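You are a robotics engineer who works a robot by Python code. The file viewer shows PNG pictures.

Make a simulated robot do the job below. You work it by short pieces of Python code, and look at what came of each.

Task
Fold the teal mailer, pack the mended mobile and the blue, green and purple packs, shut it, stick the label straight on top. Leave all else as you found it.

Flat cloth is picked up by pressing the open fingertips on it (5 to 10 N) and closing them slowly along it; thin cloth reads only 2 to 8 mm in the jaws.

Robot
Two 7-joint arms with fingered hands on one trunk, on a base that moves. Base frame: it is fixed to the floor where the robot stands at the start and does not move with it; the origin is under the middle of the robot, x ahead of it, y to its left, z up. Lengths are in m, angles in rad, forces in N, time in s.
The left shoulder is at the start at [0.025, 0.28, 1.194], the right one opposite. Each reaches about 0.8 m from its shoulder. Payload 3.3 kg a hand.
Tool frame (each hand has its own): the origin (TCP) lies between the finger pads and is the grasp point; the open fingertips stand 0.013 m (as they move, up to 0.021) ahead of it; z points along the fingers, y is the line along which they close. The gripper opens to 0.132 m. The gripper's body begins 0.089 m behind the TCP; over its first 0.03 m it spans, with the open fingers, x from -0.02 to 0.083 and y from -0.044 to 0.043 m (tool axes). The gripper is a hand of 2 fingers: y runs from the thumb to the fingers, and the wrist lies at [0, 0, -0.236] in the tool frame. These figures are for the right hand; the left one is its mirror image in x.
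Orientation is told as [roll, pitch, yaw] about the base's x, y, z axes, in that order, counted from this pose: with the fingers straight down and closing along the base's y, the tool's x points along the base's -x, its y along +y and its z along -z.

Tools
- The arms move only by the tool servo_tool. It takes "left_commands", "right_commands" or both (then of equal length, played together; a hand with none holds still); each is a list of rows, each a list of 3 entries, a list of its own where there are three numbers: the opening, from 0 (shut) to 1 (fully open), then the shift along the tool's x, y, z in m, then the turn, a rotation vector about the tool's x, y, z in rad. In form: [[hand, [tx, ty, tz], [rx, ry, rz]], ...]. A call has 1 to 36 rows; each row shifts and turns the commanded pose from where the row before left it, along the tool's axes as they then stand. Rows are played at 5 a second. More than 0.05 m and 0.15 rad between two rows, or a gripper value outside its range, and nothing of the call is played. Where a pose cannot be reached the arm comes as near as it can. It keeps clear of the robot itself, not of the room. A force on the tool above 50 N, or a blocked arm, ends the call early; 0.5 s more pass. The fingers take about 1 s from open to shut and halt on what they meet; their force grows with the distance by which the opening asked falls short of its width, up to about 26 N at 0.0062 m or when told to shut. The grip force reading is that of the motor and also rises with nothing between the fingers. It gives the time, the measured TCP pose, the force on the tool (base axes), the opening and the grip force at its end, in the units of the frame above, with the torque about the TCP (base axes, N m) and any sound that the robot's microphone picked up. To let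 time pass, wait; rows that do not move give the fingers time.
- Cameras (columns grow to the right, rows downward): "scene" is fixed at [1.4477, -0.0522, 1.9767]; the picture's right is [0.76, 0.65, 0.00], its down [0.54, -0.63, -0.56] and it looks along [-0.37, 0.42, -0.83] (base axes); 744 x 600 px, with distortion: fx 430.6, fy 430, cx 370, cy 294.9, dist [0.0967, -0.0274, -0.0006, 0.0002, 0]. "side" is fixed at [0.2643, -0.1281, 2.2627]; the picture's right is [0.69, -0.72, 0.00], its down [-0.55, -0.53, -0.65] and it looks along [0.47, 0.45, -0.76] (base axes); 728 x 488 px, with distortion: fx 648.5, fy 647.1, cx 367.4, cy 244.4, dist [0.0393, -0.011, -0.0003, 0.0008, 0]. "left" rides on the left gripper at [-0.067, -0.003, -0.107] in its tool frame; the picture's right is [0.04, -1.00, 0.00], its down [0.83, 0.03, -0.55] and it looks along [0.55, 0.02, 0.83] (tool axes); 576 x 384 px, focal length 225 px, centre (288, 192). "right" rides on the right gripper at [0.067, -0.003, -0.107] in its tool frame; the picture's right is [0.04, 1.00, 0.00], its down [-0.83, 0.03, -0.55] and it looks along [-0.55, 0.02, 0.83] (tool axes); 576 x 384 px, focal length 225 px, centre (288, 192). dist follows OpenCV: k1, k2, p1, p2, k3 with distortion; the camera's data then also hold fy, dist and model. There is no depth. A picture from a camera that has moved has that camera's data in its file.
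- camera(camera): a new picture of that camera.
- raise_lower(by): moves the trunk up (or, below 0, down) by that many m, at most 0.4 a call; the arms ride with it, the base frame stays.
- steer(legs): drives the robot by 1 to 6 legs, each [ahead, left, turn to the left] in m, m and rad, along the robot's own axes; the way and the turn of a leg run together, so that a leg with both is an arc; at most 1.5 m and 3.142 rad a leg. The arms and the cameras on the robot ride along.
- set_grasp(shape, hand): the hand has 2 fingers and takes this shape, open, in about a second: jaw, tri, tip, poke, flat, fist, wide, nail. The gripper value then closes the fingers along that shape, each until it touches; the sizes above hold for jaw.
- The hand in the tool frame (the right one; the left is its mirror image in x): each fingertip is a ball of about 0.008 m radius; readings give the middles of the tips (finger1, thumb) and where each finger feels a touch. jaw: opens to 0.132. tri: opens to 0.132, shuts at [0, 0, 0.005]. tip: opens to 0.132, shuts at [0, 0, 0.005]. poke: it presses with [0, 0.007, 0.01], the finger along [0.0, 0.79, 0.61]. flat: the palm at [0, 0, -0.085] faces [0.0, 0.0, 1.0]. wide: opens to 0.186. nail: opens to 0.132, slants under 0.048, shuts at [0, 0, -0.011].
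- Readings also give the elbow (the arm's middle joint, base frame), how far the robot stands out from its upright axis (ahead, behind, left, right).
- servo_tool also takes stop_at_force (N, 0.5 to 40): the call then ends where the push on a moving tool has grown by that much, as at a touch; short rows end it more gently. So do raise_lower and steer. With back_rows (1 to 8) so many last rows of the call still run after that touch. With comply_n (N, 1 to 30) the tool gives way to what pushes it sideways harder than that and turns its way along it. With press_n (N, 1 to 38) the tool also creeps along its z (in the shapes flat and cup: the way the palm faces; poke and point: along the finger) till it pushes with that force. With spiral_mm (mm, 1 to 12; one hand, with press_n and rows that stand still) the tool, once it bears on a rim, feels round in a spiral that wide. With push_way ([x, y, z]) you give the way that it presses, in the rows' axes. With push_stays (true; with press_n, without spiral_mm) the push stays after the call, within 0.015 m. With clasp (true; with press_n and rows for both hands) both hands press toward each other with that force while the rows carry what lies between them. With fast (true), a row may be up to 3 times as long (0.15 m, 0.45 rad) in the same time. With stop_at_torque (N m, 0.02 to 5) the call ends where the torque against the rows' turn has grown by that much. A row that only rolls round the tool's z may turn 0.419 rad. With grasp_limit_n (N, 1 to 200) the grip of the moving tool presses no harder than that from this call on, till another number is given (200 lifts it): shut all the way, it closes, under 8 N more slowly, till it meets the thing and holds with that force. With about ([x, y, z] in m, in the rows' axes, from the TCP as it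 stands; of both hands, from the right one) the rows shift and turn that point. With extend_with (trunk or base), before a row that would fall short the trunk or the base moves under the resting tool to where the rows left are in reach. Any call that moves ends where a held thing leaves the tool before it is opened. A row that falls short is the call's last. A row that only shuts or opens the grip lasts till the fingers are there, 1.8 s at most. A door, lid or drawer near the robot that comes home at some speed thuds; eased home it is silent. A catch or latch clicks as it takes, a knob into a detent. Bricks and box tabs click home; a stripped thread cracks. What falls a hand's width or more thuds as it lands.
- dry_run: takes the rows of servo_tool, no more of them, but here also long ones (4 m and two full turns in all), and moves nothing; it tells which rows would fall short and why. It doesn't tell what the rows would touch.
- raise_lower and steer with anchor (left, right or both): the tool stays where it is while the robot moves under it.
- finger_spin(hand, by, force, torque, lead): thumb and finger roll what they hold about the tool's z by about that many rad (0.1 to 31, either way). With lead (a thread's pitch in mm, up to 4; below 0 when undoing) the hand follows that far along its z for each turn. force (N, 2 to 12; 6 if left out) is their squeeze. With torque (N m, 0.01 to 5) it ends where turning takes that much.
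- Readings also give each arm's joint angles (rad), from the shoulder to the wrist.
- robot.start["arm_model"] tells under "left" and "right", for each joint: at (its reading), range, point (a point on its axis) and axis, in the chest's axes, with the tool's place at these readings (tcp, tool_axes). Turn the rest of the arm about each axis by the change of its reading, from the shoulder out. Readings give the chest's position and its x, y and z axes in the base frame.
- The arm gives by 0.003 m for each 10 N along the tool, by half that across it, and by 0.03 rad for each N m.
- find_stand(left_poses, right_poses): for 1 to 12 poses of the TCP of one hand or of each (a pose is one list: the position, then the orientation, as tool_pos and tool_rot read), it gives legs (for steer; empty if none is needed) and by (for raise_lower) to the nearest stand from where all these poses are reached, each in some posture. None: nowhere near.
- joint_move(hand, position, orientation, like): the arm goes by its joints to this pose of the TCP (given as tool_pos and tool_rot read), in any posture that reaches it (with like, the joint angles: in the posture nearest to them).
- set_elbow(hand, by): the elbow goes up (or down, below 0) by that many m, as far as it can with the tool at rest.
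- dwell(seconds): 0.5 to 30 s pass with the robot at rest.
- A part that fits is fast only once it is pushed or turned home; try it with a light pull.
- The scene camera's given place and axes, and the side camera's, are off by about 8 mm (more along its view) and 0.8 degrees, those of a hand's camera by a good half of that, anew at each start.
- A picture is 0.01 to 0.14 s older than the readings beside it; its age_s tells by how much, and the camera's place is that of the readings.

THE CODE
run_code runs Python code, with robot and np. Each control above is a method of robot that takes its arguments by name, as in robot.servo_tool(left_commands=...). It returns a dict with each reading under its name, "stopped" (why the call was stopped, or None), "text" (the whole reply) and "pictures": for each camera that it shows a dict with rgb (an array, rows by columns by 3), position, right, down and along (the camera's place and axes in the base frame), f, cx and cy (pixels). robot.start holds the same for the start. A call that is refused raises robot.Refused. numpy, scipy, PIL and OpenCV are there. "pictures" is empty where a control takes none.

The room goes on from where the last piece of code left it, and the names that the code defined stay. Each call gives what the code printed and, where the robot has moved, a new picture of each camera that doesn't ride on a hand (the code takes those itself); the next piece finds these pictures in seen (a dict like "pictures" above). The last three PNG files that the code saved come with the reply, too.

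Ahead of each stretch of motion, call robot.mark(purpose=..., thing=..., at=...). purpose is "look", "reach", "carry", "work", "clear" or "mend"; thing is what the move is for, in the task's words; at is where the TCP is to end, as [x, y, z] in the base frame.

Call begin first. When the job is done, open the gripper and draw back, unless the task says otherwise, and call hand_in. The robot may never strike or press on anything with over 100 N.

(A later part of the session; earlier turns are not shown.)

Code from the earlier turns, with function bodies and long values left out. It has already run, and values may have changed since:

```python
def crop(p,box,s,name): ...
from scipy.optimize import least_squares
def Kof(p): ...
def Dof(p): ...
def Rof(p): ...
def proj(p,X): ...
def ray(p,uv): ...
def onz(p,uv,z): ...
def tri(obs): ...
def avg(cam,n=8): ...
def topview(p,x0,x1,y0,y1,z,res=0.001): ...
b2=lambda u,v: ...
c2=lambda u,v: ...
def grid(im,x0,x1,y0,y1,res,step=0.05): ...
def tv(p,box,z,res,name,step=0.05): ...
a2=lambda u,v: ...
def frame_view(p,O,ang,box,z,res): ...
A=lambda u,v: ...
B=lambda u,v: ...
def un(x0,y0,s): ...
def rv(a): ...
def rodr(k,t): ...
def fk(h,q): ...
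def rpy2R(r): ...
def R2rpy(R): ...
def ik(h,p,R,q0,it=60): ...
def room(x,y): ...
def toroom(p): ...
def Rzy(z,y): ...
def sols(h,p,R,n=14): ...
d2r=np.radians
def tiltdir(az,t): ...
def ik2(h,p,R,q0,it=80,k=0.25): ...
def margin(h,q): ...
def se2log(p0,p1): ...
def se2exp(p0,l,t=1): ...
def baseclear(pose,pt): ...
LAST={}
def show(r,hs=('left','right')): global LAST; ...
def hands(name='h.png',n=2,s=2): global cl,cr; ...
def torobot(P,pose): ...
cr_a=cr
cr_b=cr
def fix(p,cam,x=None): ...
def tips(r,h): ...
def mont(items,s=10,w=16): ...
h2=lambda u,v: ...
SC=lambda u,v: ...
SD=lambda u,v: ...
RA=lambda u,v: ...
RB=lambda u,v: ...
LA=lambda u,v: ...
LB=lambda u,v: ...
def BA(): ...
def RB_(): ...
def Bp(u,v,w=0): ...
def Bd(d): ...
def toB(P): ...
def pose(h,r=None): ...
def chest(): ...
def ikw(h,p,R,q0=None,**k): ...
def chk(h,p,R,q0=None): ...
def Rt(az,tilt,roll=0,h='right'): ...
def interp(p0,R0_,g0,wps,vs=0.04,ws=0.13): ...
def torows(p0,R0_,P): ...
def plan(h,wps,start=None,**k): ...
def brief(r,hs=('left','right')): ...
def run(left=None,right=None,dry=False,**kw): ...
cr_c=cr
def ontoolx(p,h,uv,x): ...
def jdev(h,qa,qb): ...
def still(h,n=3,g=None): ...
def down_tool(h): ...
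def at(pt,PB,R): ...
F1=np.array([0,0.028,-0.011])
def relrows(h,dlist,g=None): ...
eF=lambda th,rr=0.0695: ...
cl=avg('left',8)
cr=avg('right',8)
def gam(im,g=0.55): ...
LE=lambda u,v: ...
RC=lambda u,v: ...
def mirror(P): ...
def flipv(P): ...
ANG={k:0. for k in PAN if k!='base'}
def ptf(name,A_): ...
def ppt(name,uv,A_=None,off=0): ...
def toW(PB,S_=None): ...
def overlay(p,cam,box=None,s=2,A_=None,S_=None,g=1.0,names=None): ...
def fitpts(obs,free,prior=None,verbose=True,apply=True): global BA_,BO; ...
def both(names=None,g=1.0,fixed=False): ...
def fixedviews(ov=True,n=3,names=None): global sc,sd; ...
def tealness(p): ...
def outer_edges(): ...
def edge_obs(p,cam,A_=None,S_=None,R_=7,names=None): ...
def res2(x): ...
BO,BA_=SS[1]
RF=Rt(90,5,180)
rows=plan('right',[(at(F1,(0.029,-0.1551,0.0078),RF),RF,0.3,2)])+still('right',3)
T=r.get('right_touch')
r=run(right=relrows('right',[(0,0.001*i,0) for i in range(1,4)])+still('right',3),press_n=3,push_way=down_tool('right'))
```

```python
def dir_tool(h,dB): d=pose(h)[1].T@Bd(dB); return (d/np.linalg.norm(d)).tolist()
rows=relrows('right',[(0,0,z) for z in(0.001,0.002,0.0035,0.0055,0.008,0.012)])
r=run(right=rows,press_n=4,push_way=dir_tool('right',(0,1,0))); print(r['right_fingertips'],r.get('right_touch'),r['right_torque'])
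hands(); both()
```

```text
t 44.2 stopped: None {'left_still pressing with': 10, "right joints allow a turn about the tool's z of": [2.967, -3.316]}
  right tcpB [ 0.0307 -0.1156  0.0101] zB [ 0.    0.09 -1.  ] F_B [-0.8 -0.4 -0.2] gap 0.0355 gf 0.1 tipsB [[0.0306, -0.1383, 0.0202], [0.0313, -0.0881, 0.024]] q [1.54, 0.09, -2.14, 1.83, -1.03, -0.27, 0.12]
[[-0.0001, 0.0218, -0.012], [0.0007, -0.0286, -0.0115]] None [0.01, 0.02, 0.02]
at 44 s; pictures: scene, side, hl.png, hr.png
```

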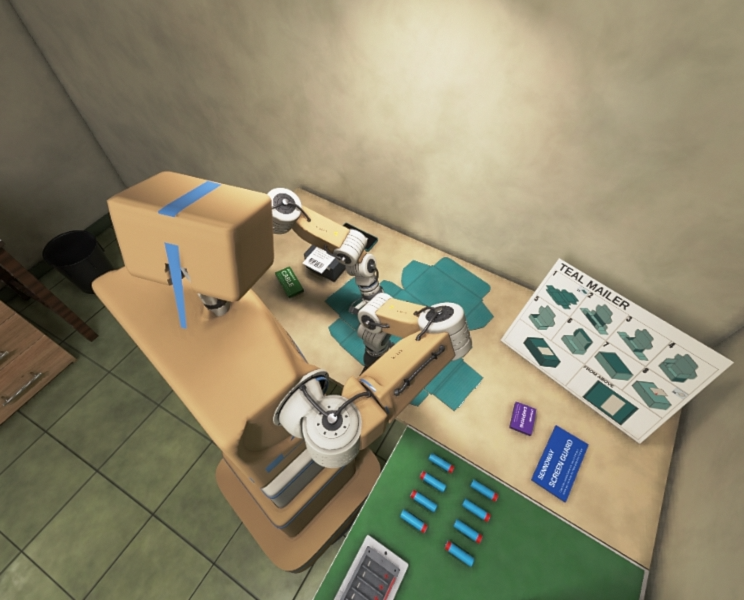

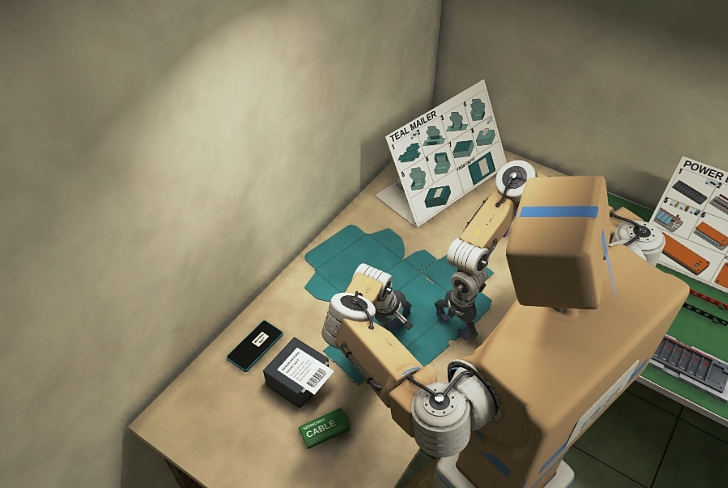

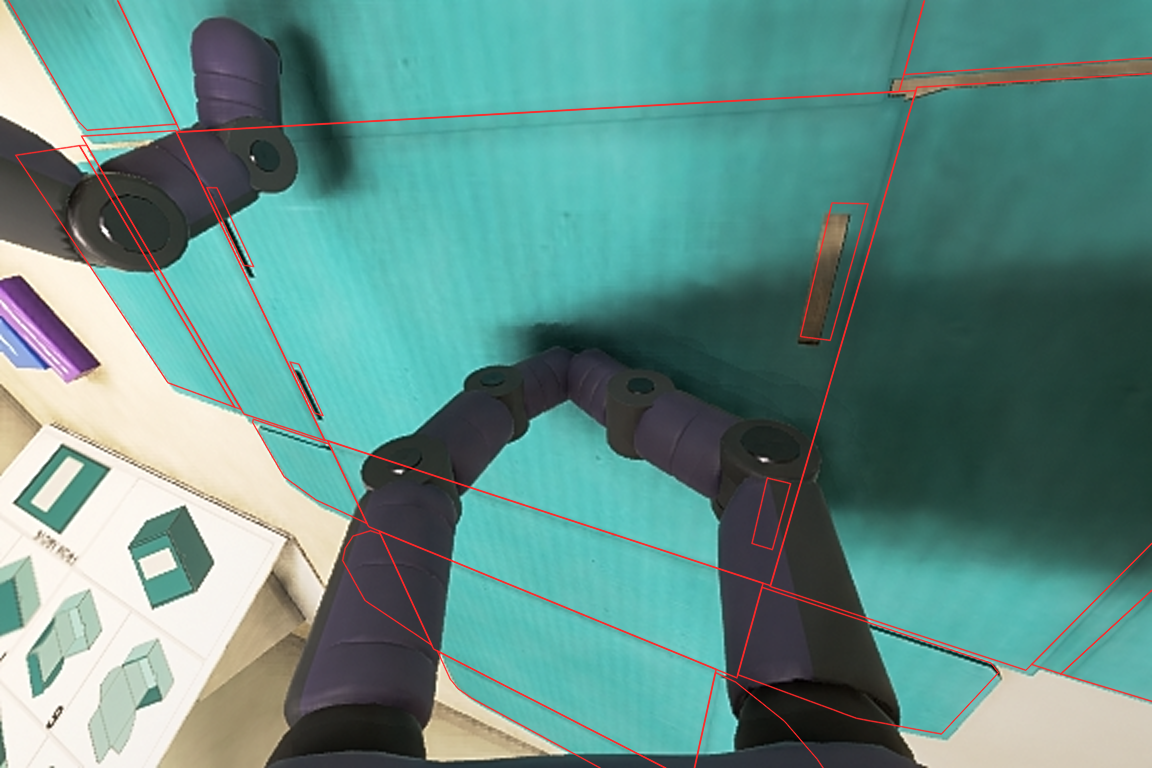

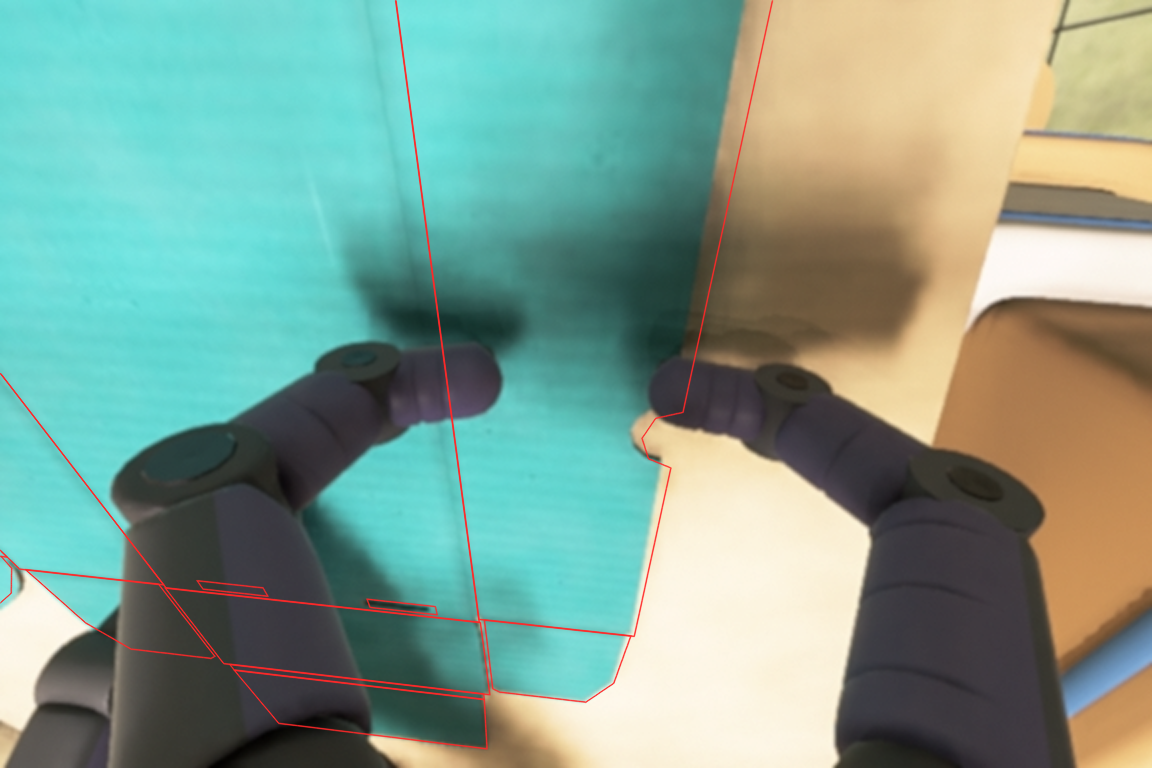

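```python
def fitedges(views,free,names=None,R_=8,iters=2,verbose=True):
    global BO,BA_
    for it in range(iters):
        EO=[edge_obs(p,cm,R_=(4 if cm in('scene','side') else R_),names=names) for p,cm in views]
        def unpack(x):
            A_=dict(ANG); o=BO.copy(); a_=BA_
            for k,val in zip(free,x):
                if k in('x','y','z'): o['xyz'.index(k)]+=val/1000
                elif k=='yaw': a_+=d2r(val)
                else: A_[k]+=val
            return A_,(o,a_)
        def res(x):
            A_,S_=unpack(x); out=[x*0.01]
            for (p,cm),E in zip(views,EO):
                for n in set(o[0] for o in E):
                    e=[o for o in E if o[0]==n]
                    out.append(((proj(fix(p,cm),toW(ppt(n,[o[1] for o in e],A_),S_))-[o[2] for o in e])*[o[3] for o in e]).sum(1))
            return np.concatenate(out)
        s_=least_squares(res,np.zeros(len(free)),loss='soft_l1'); A_,(BO,BA_)=unpack(s_.x); ANG.update(A_)
    if verbose: print('n',[len(E) for E in EO],'rms',np.std(s_.fun).round(2),BO,np.degrees(BA_).round(2),{k:round(ANG[k],1) for k in free if k in ANG})
def look(n=2):
    global sc,sd,cl,cr
    sc=avg('scene',n); sd=avg('side',n); cl=avg('left',n); cr=avg('right',n); return [(sc,'scene'),(sd,'side'),(cl,'left'),(cr,'right')]
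V=look(); fitedges(V,['x','y','yaw'],iters=3)
ZTAB=0.8193
E=np.vstack([onz(fix(cr_b,'right'),[h2(60,121),h2(340,40)],ZTAB),onz(fix(cr_c,'right'),[h2(162,113),h2(590,2)],ZTAB),onz(fix(cr_a,'right'),[h2(140,340),h2(600,267),h2(1100,175)],ZTAB),onz(fix(cr,'right'),[h2(1062,5),h2(940,430)],ZTAB)])
print(E); print(toB(E))
k_=np.polyfit(E[:,0],E[:,1],1); print(k_,np.degrees(np.arctan(k_[0])),E[:,1]-np.polyval(k_,E[:,0])); EDGE=k_
print(np.polyfit(toB(E)[:,0],toB(E)[:,1],1))
for az in(120,135,150):
  for tl in(20,30):
    R_=Rt(az,tl,180); print(az,tl,chk('right',at(F1,(0.085,-0.225,-0.012),R_),R_,LAST['right_joint angles']),'wrist',torobot(at(F1,(0.085,-0.225,-0.012),R_)-0.236*R_[:,2],np.array(LAST['robot x, y, heading'])))
```

```text
n [191, 162, 63, 66] rms 0.34 [1.094  0.4918 0.821 ] -2.85 {}
[[1.2558 0.3006 0.8193]
 [1.0878 0.27   0.8193]
 [1.2574 0.2989 0.8193]
 [0.9554 0.2492 0.8193]
 [1.2532 0.2941 0.8193]
 [0.9188 0.2443 0.8193]
 [0.624  0.1928 0.8193]
 [1.1858 0.2885 0.8193]
 [1.0915 0.2713 0.8193]]
[[ 0.171  -0.183  -0.0017]
 [ 0.0048 -0.2218 -0.0017]
 [ 0.1728 -0.1846 -0.0017]
 [-0.1264 -0.2493 -0.0017]
 [ 0.1688 -0.1896 -0.0017]
 [-0.1627 -0.2559 -0.0017]
 [-0.4546 -0.322  -0.0017]
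 [ 0.1018 -0.1985 -0.0017]
 [ 0.0084 -0.2203 -0.0017]]
[0.1657 0.0905] 9.406877282991172 [ 0.002  -0.0007  0.0001  0.0004 -0.004   0.0016 -0.001   0.0015  0.    ]
[ 0.2173 -0.2222]
120 20 err 0.0 mg 0.28 q [ 1.12  0.49 -2.02  2.23 -1.02 -1.04 -0.6 ] elbowB [ 0.31 -0.18  0.32] wrist [[ 0.1644 -0.2004]]
120 30 err 0.0 mg 0.23 q [ 0.62  0.82 -1.91  2.28  0.42 -1.17 -2.25] elbowB [ 0.39 -0.3   0.27] wrist [[ 0.1324 -0.2202]]
135 20 err 0.0 mg 0.28 q [ 1.02  0.63 -1.89  2.23 -0.87 -0.95 -1.15] elbowB [ 0.34 -0.21  0.31] wrist [[ 0.1727 -0.2107]]
135 30 err 0.0 mg 0.24 q [ 0.69  0.9  -1.8   2.27 -0.11 -0.98 -2.04] elbowB [ 0.4  -0.3   0.29] wrist [[ 0.1469 -0.238 ]]
150 20 err 0.0 mg 0.30 q [ 1.01  0.69 -1.86  2.21 -0.81 -0.83 -1.5 ] elbowB [ 0.36 -0.22  0.32] wrist [[ 0.1835 -0.2184]]
150 30 err 0.0 mg 0.27 q [ 0.79  0.92 -1.79  2.24 -0.34 -0.78 -2.07] elbowB [ 0.41 -0.28  0.31] wrist [[ 0.1656 -0.2515]]
at 44 s; pictures: none, as the robot has not moved
```

```python
RK=Rt(132,28,180); F1=np.array([0,0.032,-0.011])
pre=at(F1,(0.098,-0.092-0.161,0.035),RK)
rows=plan('right',[(pose('right')[0]+Bd([0.01,-0.02,0.02]),pose('right')[1],0.32),(pre,RK,0.36)])
r=run(right=rows,dry=True); ok='every row' in r['text']
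lrows=relrows('left',[(0,-d,0) for d in(0.004,0.012,0.024,0.038,0.052,0.066,0.078,0.087,0.092)])+still('left',2)
r=run(left=lrows,dry=True); ok&='every row' in r['text']
if ok:
    robot.mark(purpose='mend',thing='front wall of the teal mailer',at=pre.tolist())
    r=run(right=rows); print(r['right_fingertips'])
    robot.mark(purpose='work',thing='teal mailer (draw to the table edge)',at=(pose('left')[0]+Bd([0,-0.092,0])).tolist())
    r=run(left=lrows,press_n=7,push_stays=True,push_way=down_tool('left'))
    BO=BO+Bd([0,-0.09,0]); V=look(); both(); fixedviews()
```

```text
DRY 8 right hand would fall short: row 8 (row 8: joint 4 at its end (1 is at the shoulder); short by 0.005 m and 0.052 rad; another posture of the arm reaches the last pose; with extend_with the robot looks for a place from which the rows are in reach)
right fingertips at the last pose, as now bent (base frame): [[1.174, 0.239, 0.862], [1.145, 0.275, 0.886]]
DRY 11 every row is in reach
left fingertips at the last pose, as now bent (base frame): [[1.045, 0.392, 0.83], [1.035, 0.393, 0.829]]
at 44 s; pictures: scene, side
```

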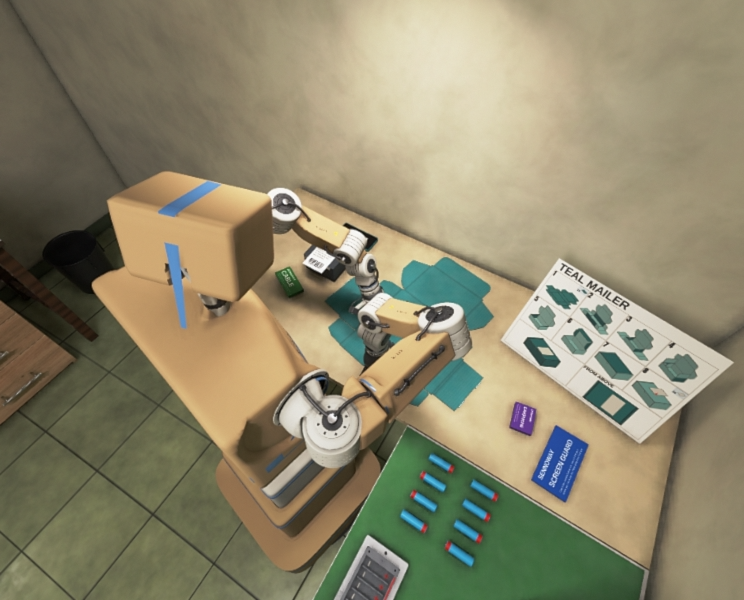

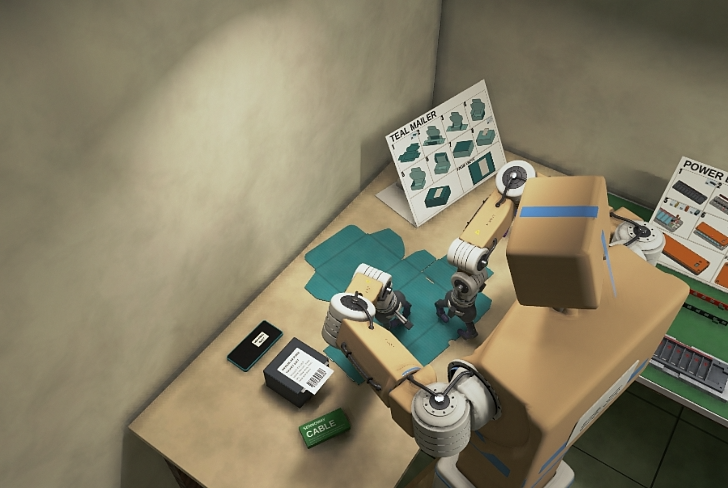

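```python
def AA(**k): d=dict(ANG); d.update(k); return d
sh=np.array([0,-0.092,0])
for az,tl in((132,28),(140,26),(148,26),(125,24)):
    RK=Rt(az,tl,180)
    wp=[(pose('right')[0]+Bd([0.02,-0.03,0.008]),pose('right')[1],0.32),(at(F1,sh+(0.098,-0.161,0.012),RK),RK,0.36),(at(F1,sh+(0.098,-0.161,-0.013),RK),RK,0.36),(at(F1,sh+(0.075,-0.129,-0.013),RK),RK,0.36)]
    for th in(20,45,70,95,120): wp.append((at(F1,sh+ppt('F',(0.075,-0.129),AA(F=th),-0.0103)[0],RK),RK,0.36))
    print(az,tl,[round(ikw('right',w[0],w[1],LAST['right_joint angles'],it=30)[0][3],2) for w in wp])
    run(right=plan('right',wp),dry=True)
```

```text
132 28 [np.float64(1.98), np.float64(2.42), np.float64(2.33), np.float64(2.26), np.float64(2.33), np.float64(2.39), np.float64(2.4), np.float64(2.36), np.float64(2.27)]
DRY 15 every row is in reach
right fingertips at the last pose, as now bent (base frame): [[1.157, 0.346, 0.88], [1.127, 0.382, 0.904]]
140 26 [np.float64(1.98), np.float64(2.41), np.float64(2.32), np.float64(2.24), np.float64(2.32), np.float64(2.37), np.float64(2.37), np.float64(2.33), np.float64(2.24)]
DRY 16 every row is in reach
right fingertips at the last pose, as now bent (base frame): [[1.156, 0.345, 0.88], [1.121, 0.377, 0.902]]
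148 26 [np.float64(1.98), np.float64(2.4), np.float64(2.31), np.float64(2.23), np.float64(2.3), np.float64(2.35), np.float64(2.36), np.float64(2.31), np.float64(2.22)]
DRY 17 every row is in reach
right fingertips at the last pose, as now bent (base frame): [[1.155, 0.344, 0.88], [1.117, 0.371, 0.902]]
125 24 [np.float64(1.98), np.float64(2.42), np.float64(2.32), np.float64(2.24), np.float64(2.31), np.float64(2.37), np.float64(2.38), np.float64(2.33), np.float64(2.25)]
DRY 14 every row is in reach
right fingertips at the last pose, as now bent (base frame): [[1.157, 0.346, 0.88], [1.132, 0.387, 0.9]]
at 44 s; pictures: scene, side
```

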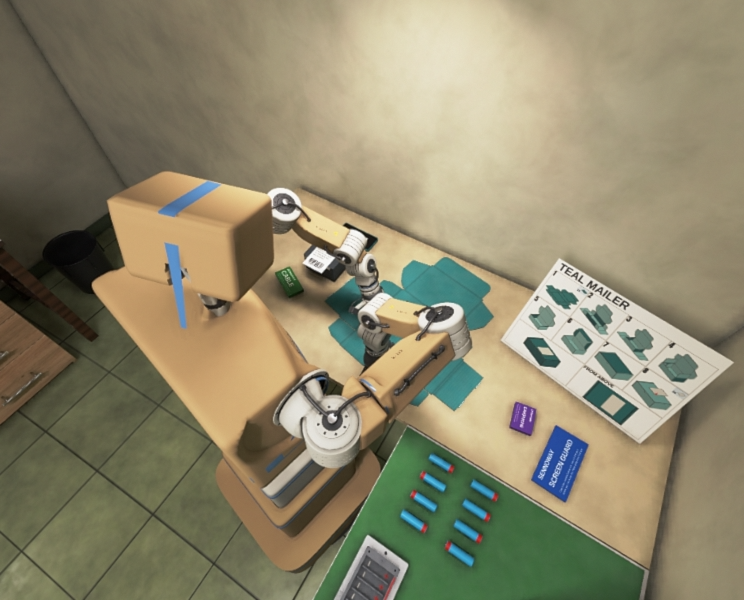

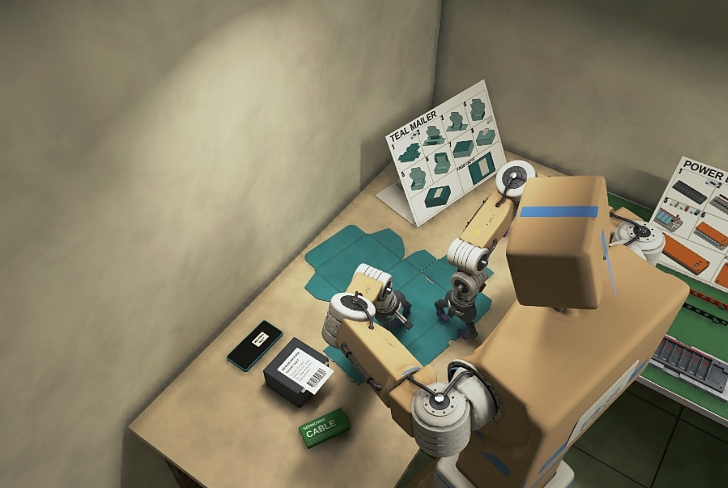

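```python
RK=Rt(132,27,180)
pre=at(F1,sh+(0.098,-0.161,0.012),RK)
rows=plan('right',[(pose('right')[0]+Bd([0.02,-0.03,0.008]),pose('right')[1],0.32),(pre,RK,0.36)])
robot.mark(purpose='mend',thing='front wall of the teal mailer',at=pre.tolist())
r=run(right=rows); print(r['right_fingertips'])
robot.mark(purpose='work',thing='teal mailer (draw to the table edge)',at=(pose('left')[0]+Bd([0,-0.092,0])).tolist())
r=run(left=lrows,press_n=7,push_stays=True,push_way=down_tool('left'))
BO=BO+Bd([0,-0.09,0]); V=look(); both(); fixedviews()
```

```text
t 47.1 stopped: None {'left_still pressing with': 10, "right joints allow a turn about the tool's z of": [4.712, -1.222]}
  right tcpB [ 0.0734 -0.2278  0.0186] zB [-0.3   0.33 -0.89] F_B [ 0.5 -0.5 -0.9] gap 0.048 gf 0.0 tipsB [[0.0945, -0.2517, 0.0141], [0.0588, -0.211, 0.0436]] q [0.9, 0.88, -2.0, 2.43, -0.22, -1.14, -1.76]
[[-0.0002, 0.0304, -0.0104], [0.0003, -0.0312, -0.0123]]
t 49.6 stopped: None {'left_mean force': [0.28, 2.55, 7.14], 'left_still pressing with': 7, 'right_mean force': [-0.18, -0.06, 0.01], "left joints allow a turn about the tool's z of": [4.712, -2.269]}
  left tcpB [-0.0504 -0.1012  0.016 ] zB [ 0.42 -0.01 -0.91] F_B [-0.7  3.3  7.6] gap 0.0 gf 26.3 tipsB [[-0.0442, -0.1009, 0.0135], [-0.0533, -0.101, 0.013]] q [1.38, 0.06, -2.0, 1.54, -0.68, -0.14, 1.4]
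at 50 s; pictures: scene, side, hl.png, hr.png, fx.png
```

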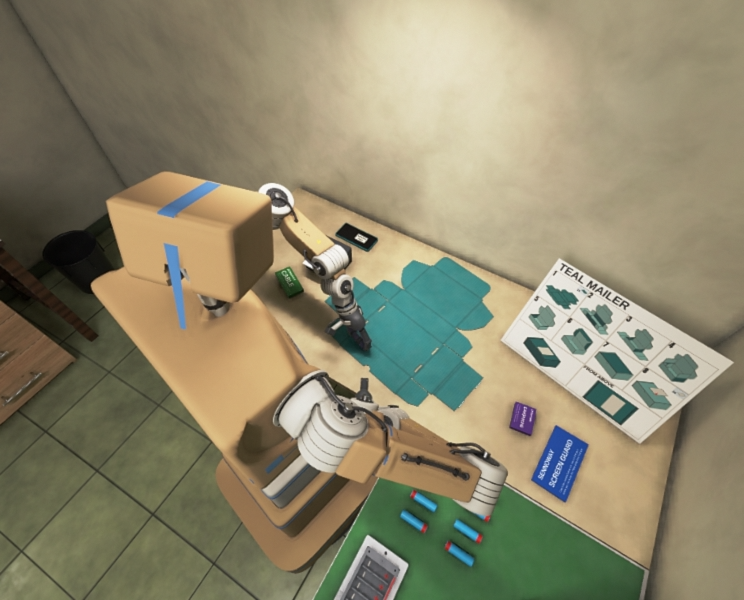

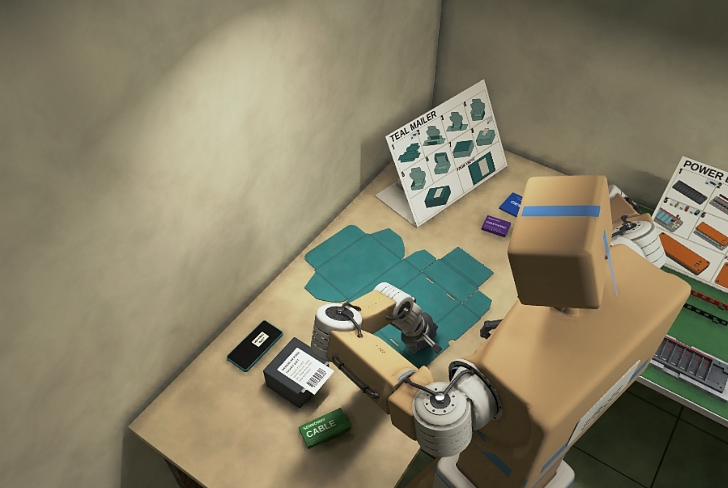

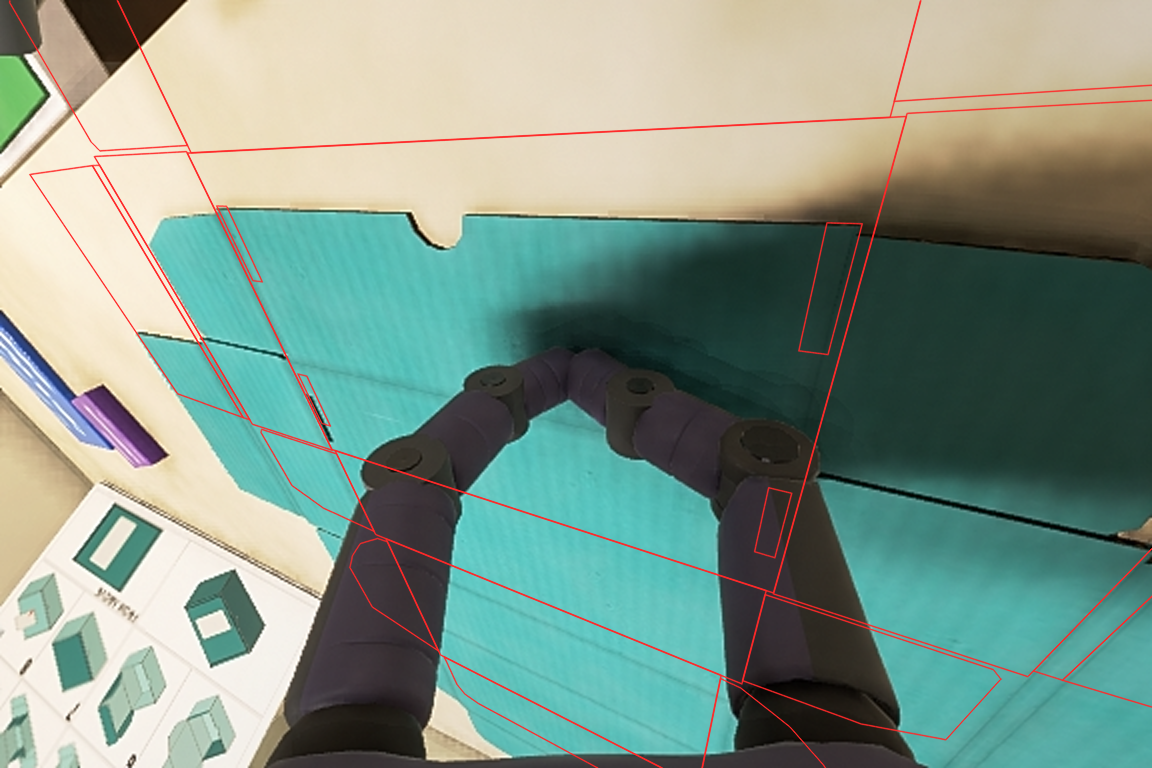

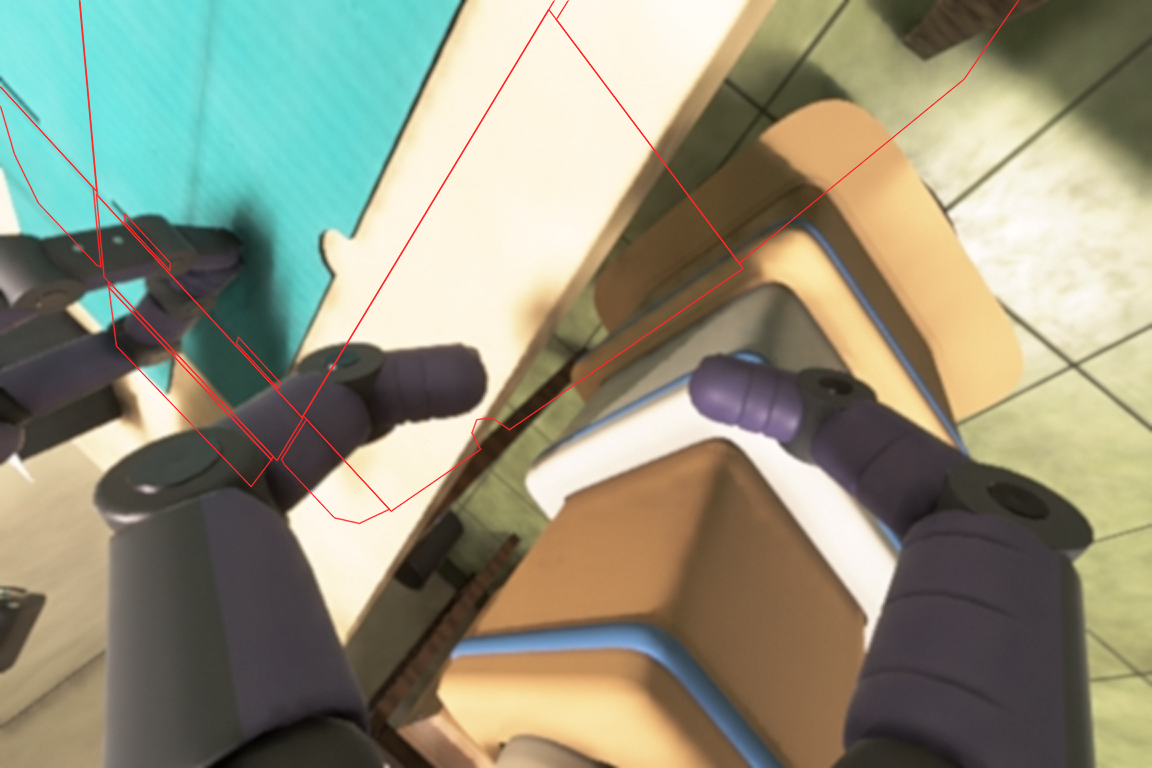

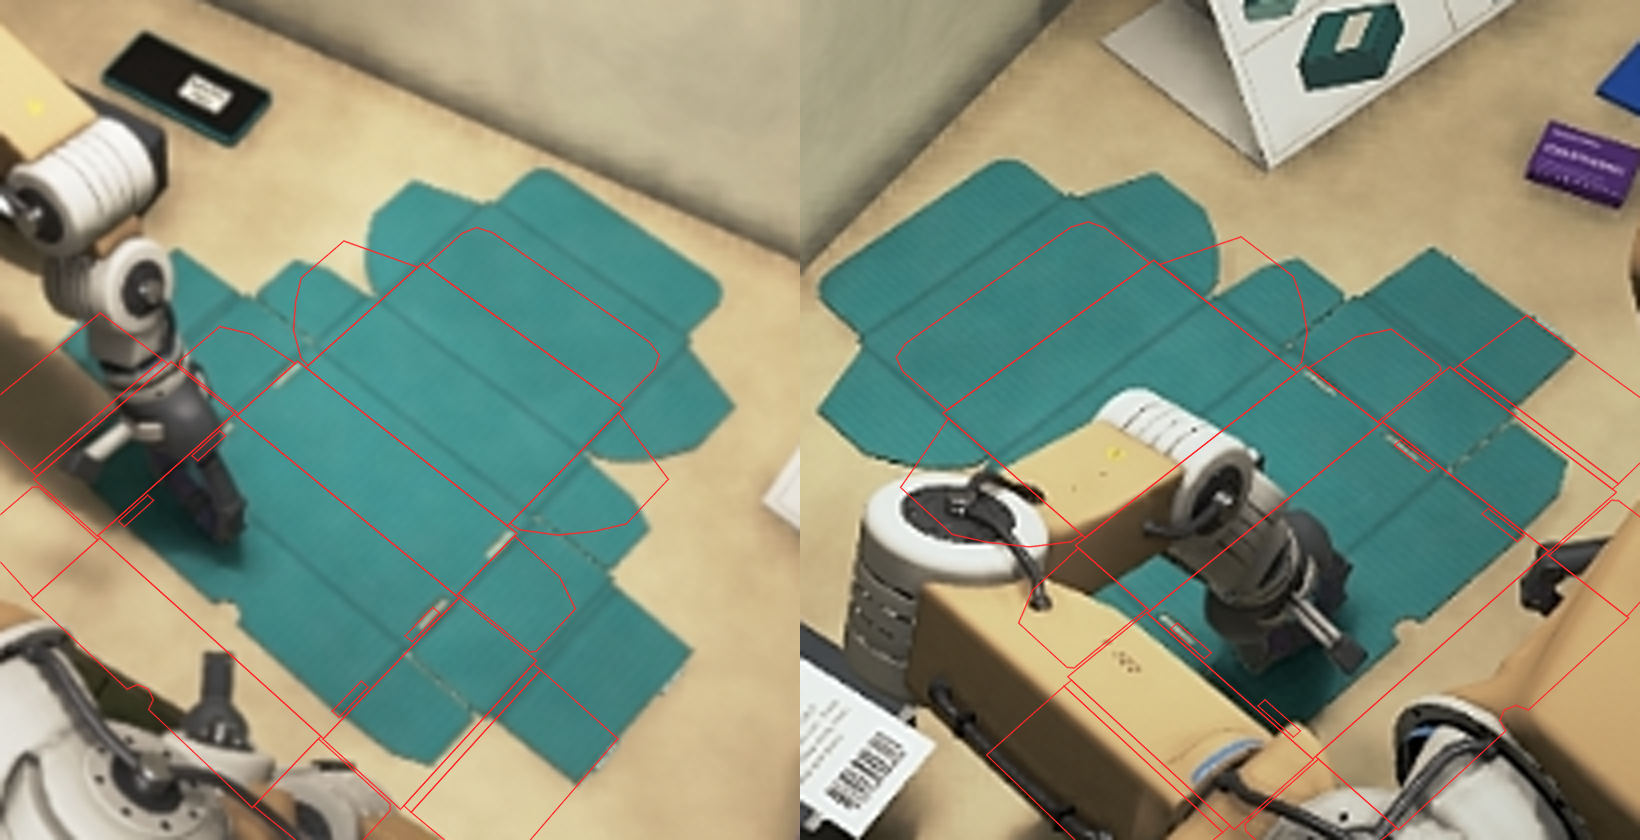

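```python
BO=BO+Bd([0,0.09,0]); fitedges(V,['x','y','yaw'],iters=3)
RH2=Rt(0,0)
print(chk('left',Bp(-0.09,0.0,0.014),RH2,LAST['left_joint angles']),chk('left',Bp(-0.09,-0.092,0.014),RH2,LAST['left_joint angles']))
p,R=pose('left')
wp=[(p+[0,0,0.02],R,0.1),(Bp(-0.075,-0.05,0.06),Rt(0,10),0.6),(Bp(-0.09,0.0,0.036),RH2,1.0,3),(Bp(-0.09,0.0,0.024),RH2,1.0,2)]
rows=plan('left',wp)
r=run(left=plan('left',wp+[(Bp(-0.09,0.0,0.014),RH2,1.0),(Bp(-0.09,-0.092,0.014),RH2,1.0)]),dry=True)
if 'every row' in r['text']:
    robot.mark(purpose='mend',thing='base of the teal mailer',at=Bp(-0.09,0,0.014).tolist())
    r=run(left=rows)
    r=run(left=plan('left',[(Bp(-0.09,0,0.008),RH2,1.0,6)]),stop_at_force=4)
    r=run(left=still('left',3),press_n=8); print(r['left_fingertips'])
```

```text
n [223, 184, 89, 36] rms 0.76 [1.0948 0.4903 0.821 ] -2.66 {}
err 45.7 mg 0.02 q [ 1.43 -0.38 -2.39  0.6  -0.97  0.51  1.31] elbowB [-0.24 -0.14  0.4 ] err 0.0 mg 0.15 q [ 1.44 -0.25 -2.01  1.23 -1.14  0.    1.54] elbowB [-0.27 -0.13  0.4 ]
DRY 13 left hand would fall short: row 7, 8, 9, 10 (row 7: the arm would meet the robot's body; short by 0.019 m and 0.052 rad; another posture of the arm reaches the last pose; with extend_with the robot looks for a place from which the rows are in reach)
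left fingertips at the last pose, as now bent (base frame): [[1.005, 0.402, 0.826], [0.996, 0.402, 0.829]]
at 50 s; pictures: scene, side
```

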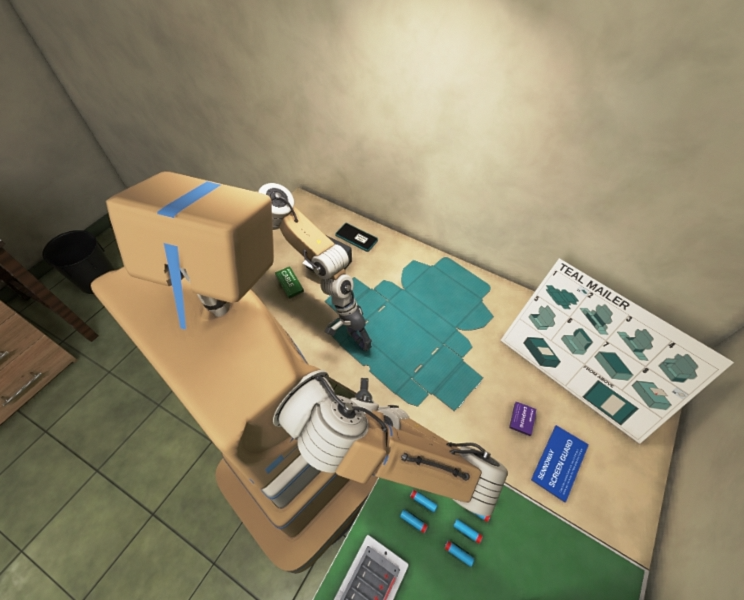

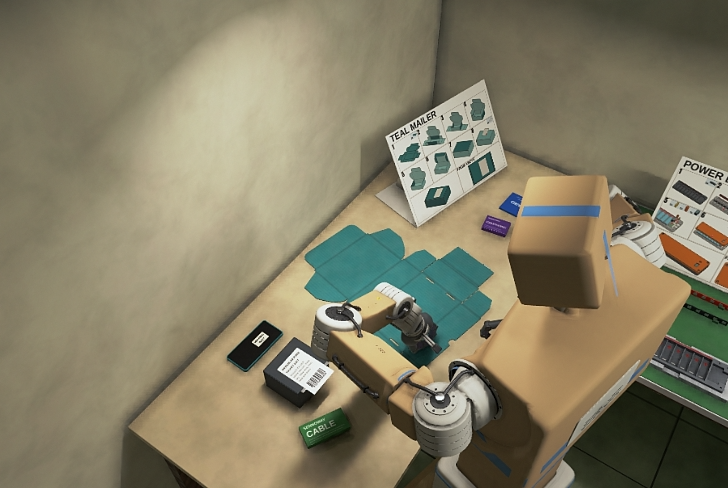

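```python
RH2=rodr(Bd([1,0,0]),d2r(8))@Rt(0,0); print(RB_().T@RH2[:,2])
u0,v0=-0.135,-0.012
print(chk('left',Bp(u0,v0,0.014),RH2,LAST['left_joint angles']))
p,R=pose('left')
wp=[(p+[0,0,0.02],R,0.1),(Bp(-0.10,-0.055,0.06),rodr(Bd([1,0,0]),d2r(4))@Rt(0,10),0.6),(Bp(u0,v0,0.04),RH2,1.0,3),(Bp(u0,v0,0.025),RH2,1.0,2)]
rows=plan('left',wp)
r=run(left=plan('left',wp+[(Bp(u0,v0,0.014),RH2,1.0),(Bp(u0,v0-0.092,0.014),RH2,1.0)]),dry=True)
if 'every row' in r['text']:
    robot.mark(purpose='mend',thing='base of the teal mailer',at=Bp(u0,v0,0.014).tolist())
    r=run(left=rows)
    r=run(left=plan('left',[(Bp(u0,v0,0.008),RH2,1.0,6)]),stop_at_force=4)
    r=run(left=still('left',3),press_n=8,push_way=down_tool('left')); print(r['left_fingertips'])
```

```text
[ 0.      0.1392 -0.9903]
err 0.0 mg 0.28 q [ 1.44 -0.12 -2.    1.17 -1.1  -0.11  1.35] elbowB [-0.31 -0.12  0.4 ]
DRY 13 every row is in reach
left fingertips at the last pose, as now bent (base frame): [[0.959, 0.392, 0.826], [0.95, 0.392, 0.829]]
t 51.9 stopped: None {"left joints allow a turn about the tool's z of": [1.745, -1.92]}
  left tcpB [-0.1351 -0.0118  0.0203] zB [ 0.    0.13 -0.99] F_B [-0.1  0.9  0.3] gap 0.132 gf 0.2 tipsB [[-0.0613, -0.0104, 0.015], [-0.2098, -0.0116, 0.0156]] q [1.52, -0.14, -2.12, 1.23, -1.02, -0.02, 1.46]
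t 53.5 stopped: stopped in row 6 (left hand): the force on the tool changed by as much as was asked; the commanded pose now lies on the row's line, as far along as the tool got {'left_touch': [[-0.0006, 0.0737, 0.0122], [-0.0009, -0.0747, 0.0117]], "left joints allow a turn about the tool's z of": [1.571, -1.92], 'stopped in row 6 (left hand)': "the force on the tool changed by as much as was asked; the commanded pose now lies on the row's line, as far along as the tool got"}
  left tcpB [-0.1358 -0.012   0.0147] zB [-0.    0.14 -0.99] F_B [0.9 1.2 1.3] gap 0.1313 gf 0.1 tipsB [[-0.062, -0.0106, 0.0092], [-0.209, -0.011, 0.0092]] q [1.51, -0.16, -2.13, 1.22, -1.02, -0.03, 1.46]
t 54.3 stopped: None {'left_mean force': [-0.43, 0.2, 5.37], 'left_touch': [[-0.003, 0.0786, 0.0112], [-0.0029, -0.0791, 0.0106]], 'right_mean force': [0.09, 0.11, -0.06], "left joints allow a turn about the tool's z of": [1.571, -1.92]}
  left tcpB [-0.135  -0.0124  0.0122] zB [-0.    0.14 -0.99] F_B [0.8 0.1 9.4] gap 0.1313 gf 0.1 tipsB [[-0.0597, -0.0117, 0.0072], [-0.2106, -0.0119, 0.0083]] q [1.5, -0.16, -2.13, 1.22, -1.01, -0.03, 1.46]
[[0.0, 0.0753, 0.005], [-0.0001, -0.0756, 0.0039]]
at 54 s; pictures: scene, side
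```

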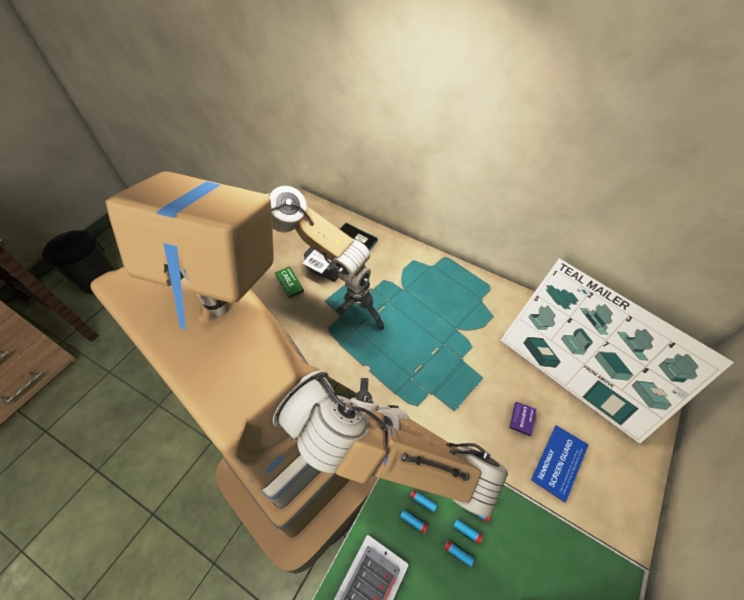

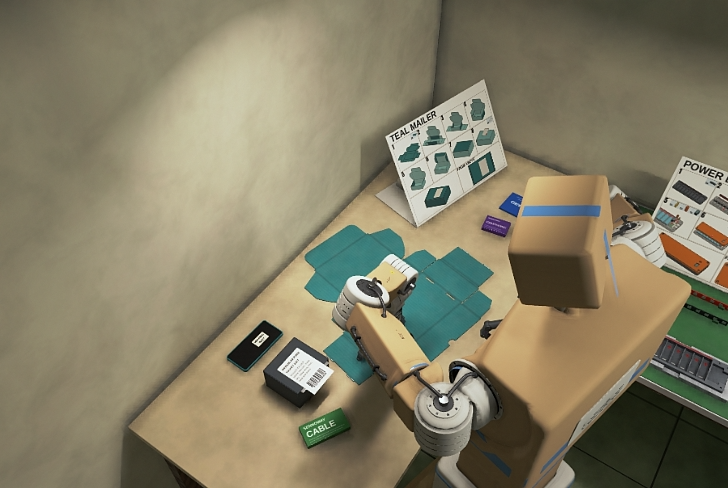

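```python
robot.mark(purpose='work',thing='teal mailer (draw to the table edge)',at=(pose('left')[0]+Bd([0,-0.092,0])).tolist())
r=run(left=relrows('left',[(0,-d,0) for d in(0.002,0.007,0.015,0.024,0.03)]),press_n=4.5,push_stays=True,push_way=down_tool('left'))
BO=BO+Bd([0,-0.028,0]); V=look(); both(); fixedviews()
```

```text
t 55.8 stopped: None {'left_still pressing with': 4.5, 'left_touch': [[-0.0017, 0.0761, 0.0117], [-0.001, -0.0752, 0.0118]], "left joints allow a turn about the tool's z of": [1.745, -1.745]}
  left tcpB [-0.1348 -0.0426  0.014 ] zB [ 0.    0.14 -0.99] F_B [-0.4  1.9  5.8] gap 0.1315 gf 0.1 tipsB [[-0.0607, -0.0418, 0.0075], [-0.2105, -0.0417, 0.0088]] q [1.5, -0.13, -2.1, 1.38, -1.04, -0.13, 1.56]
at 56 s; pictures: scene, side, hl.png, hr.png, fx.png
```

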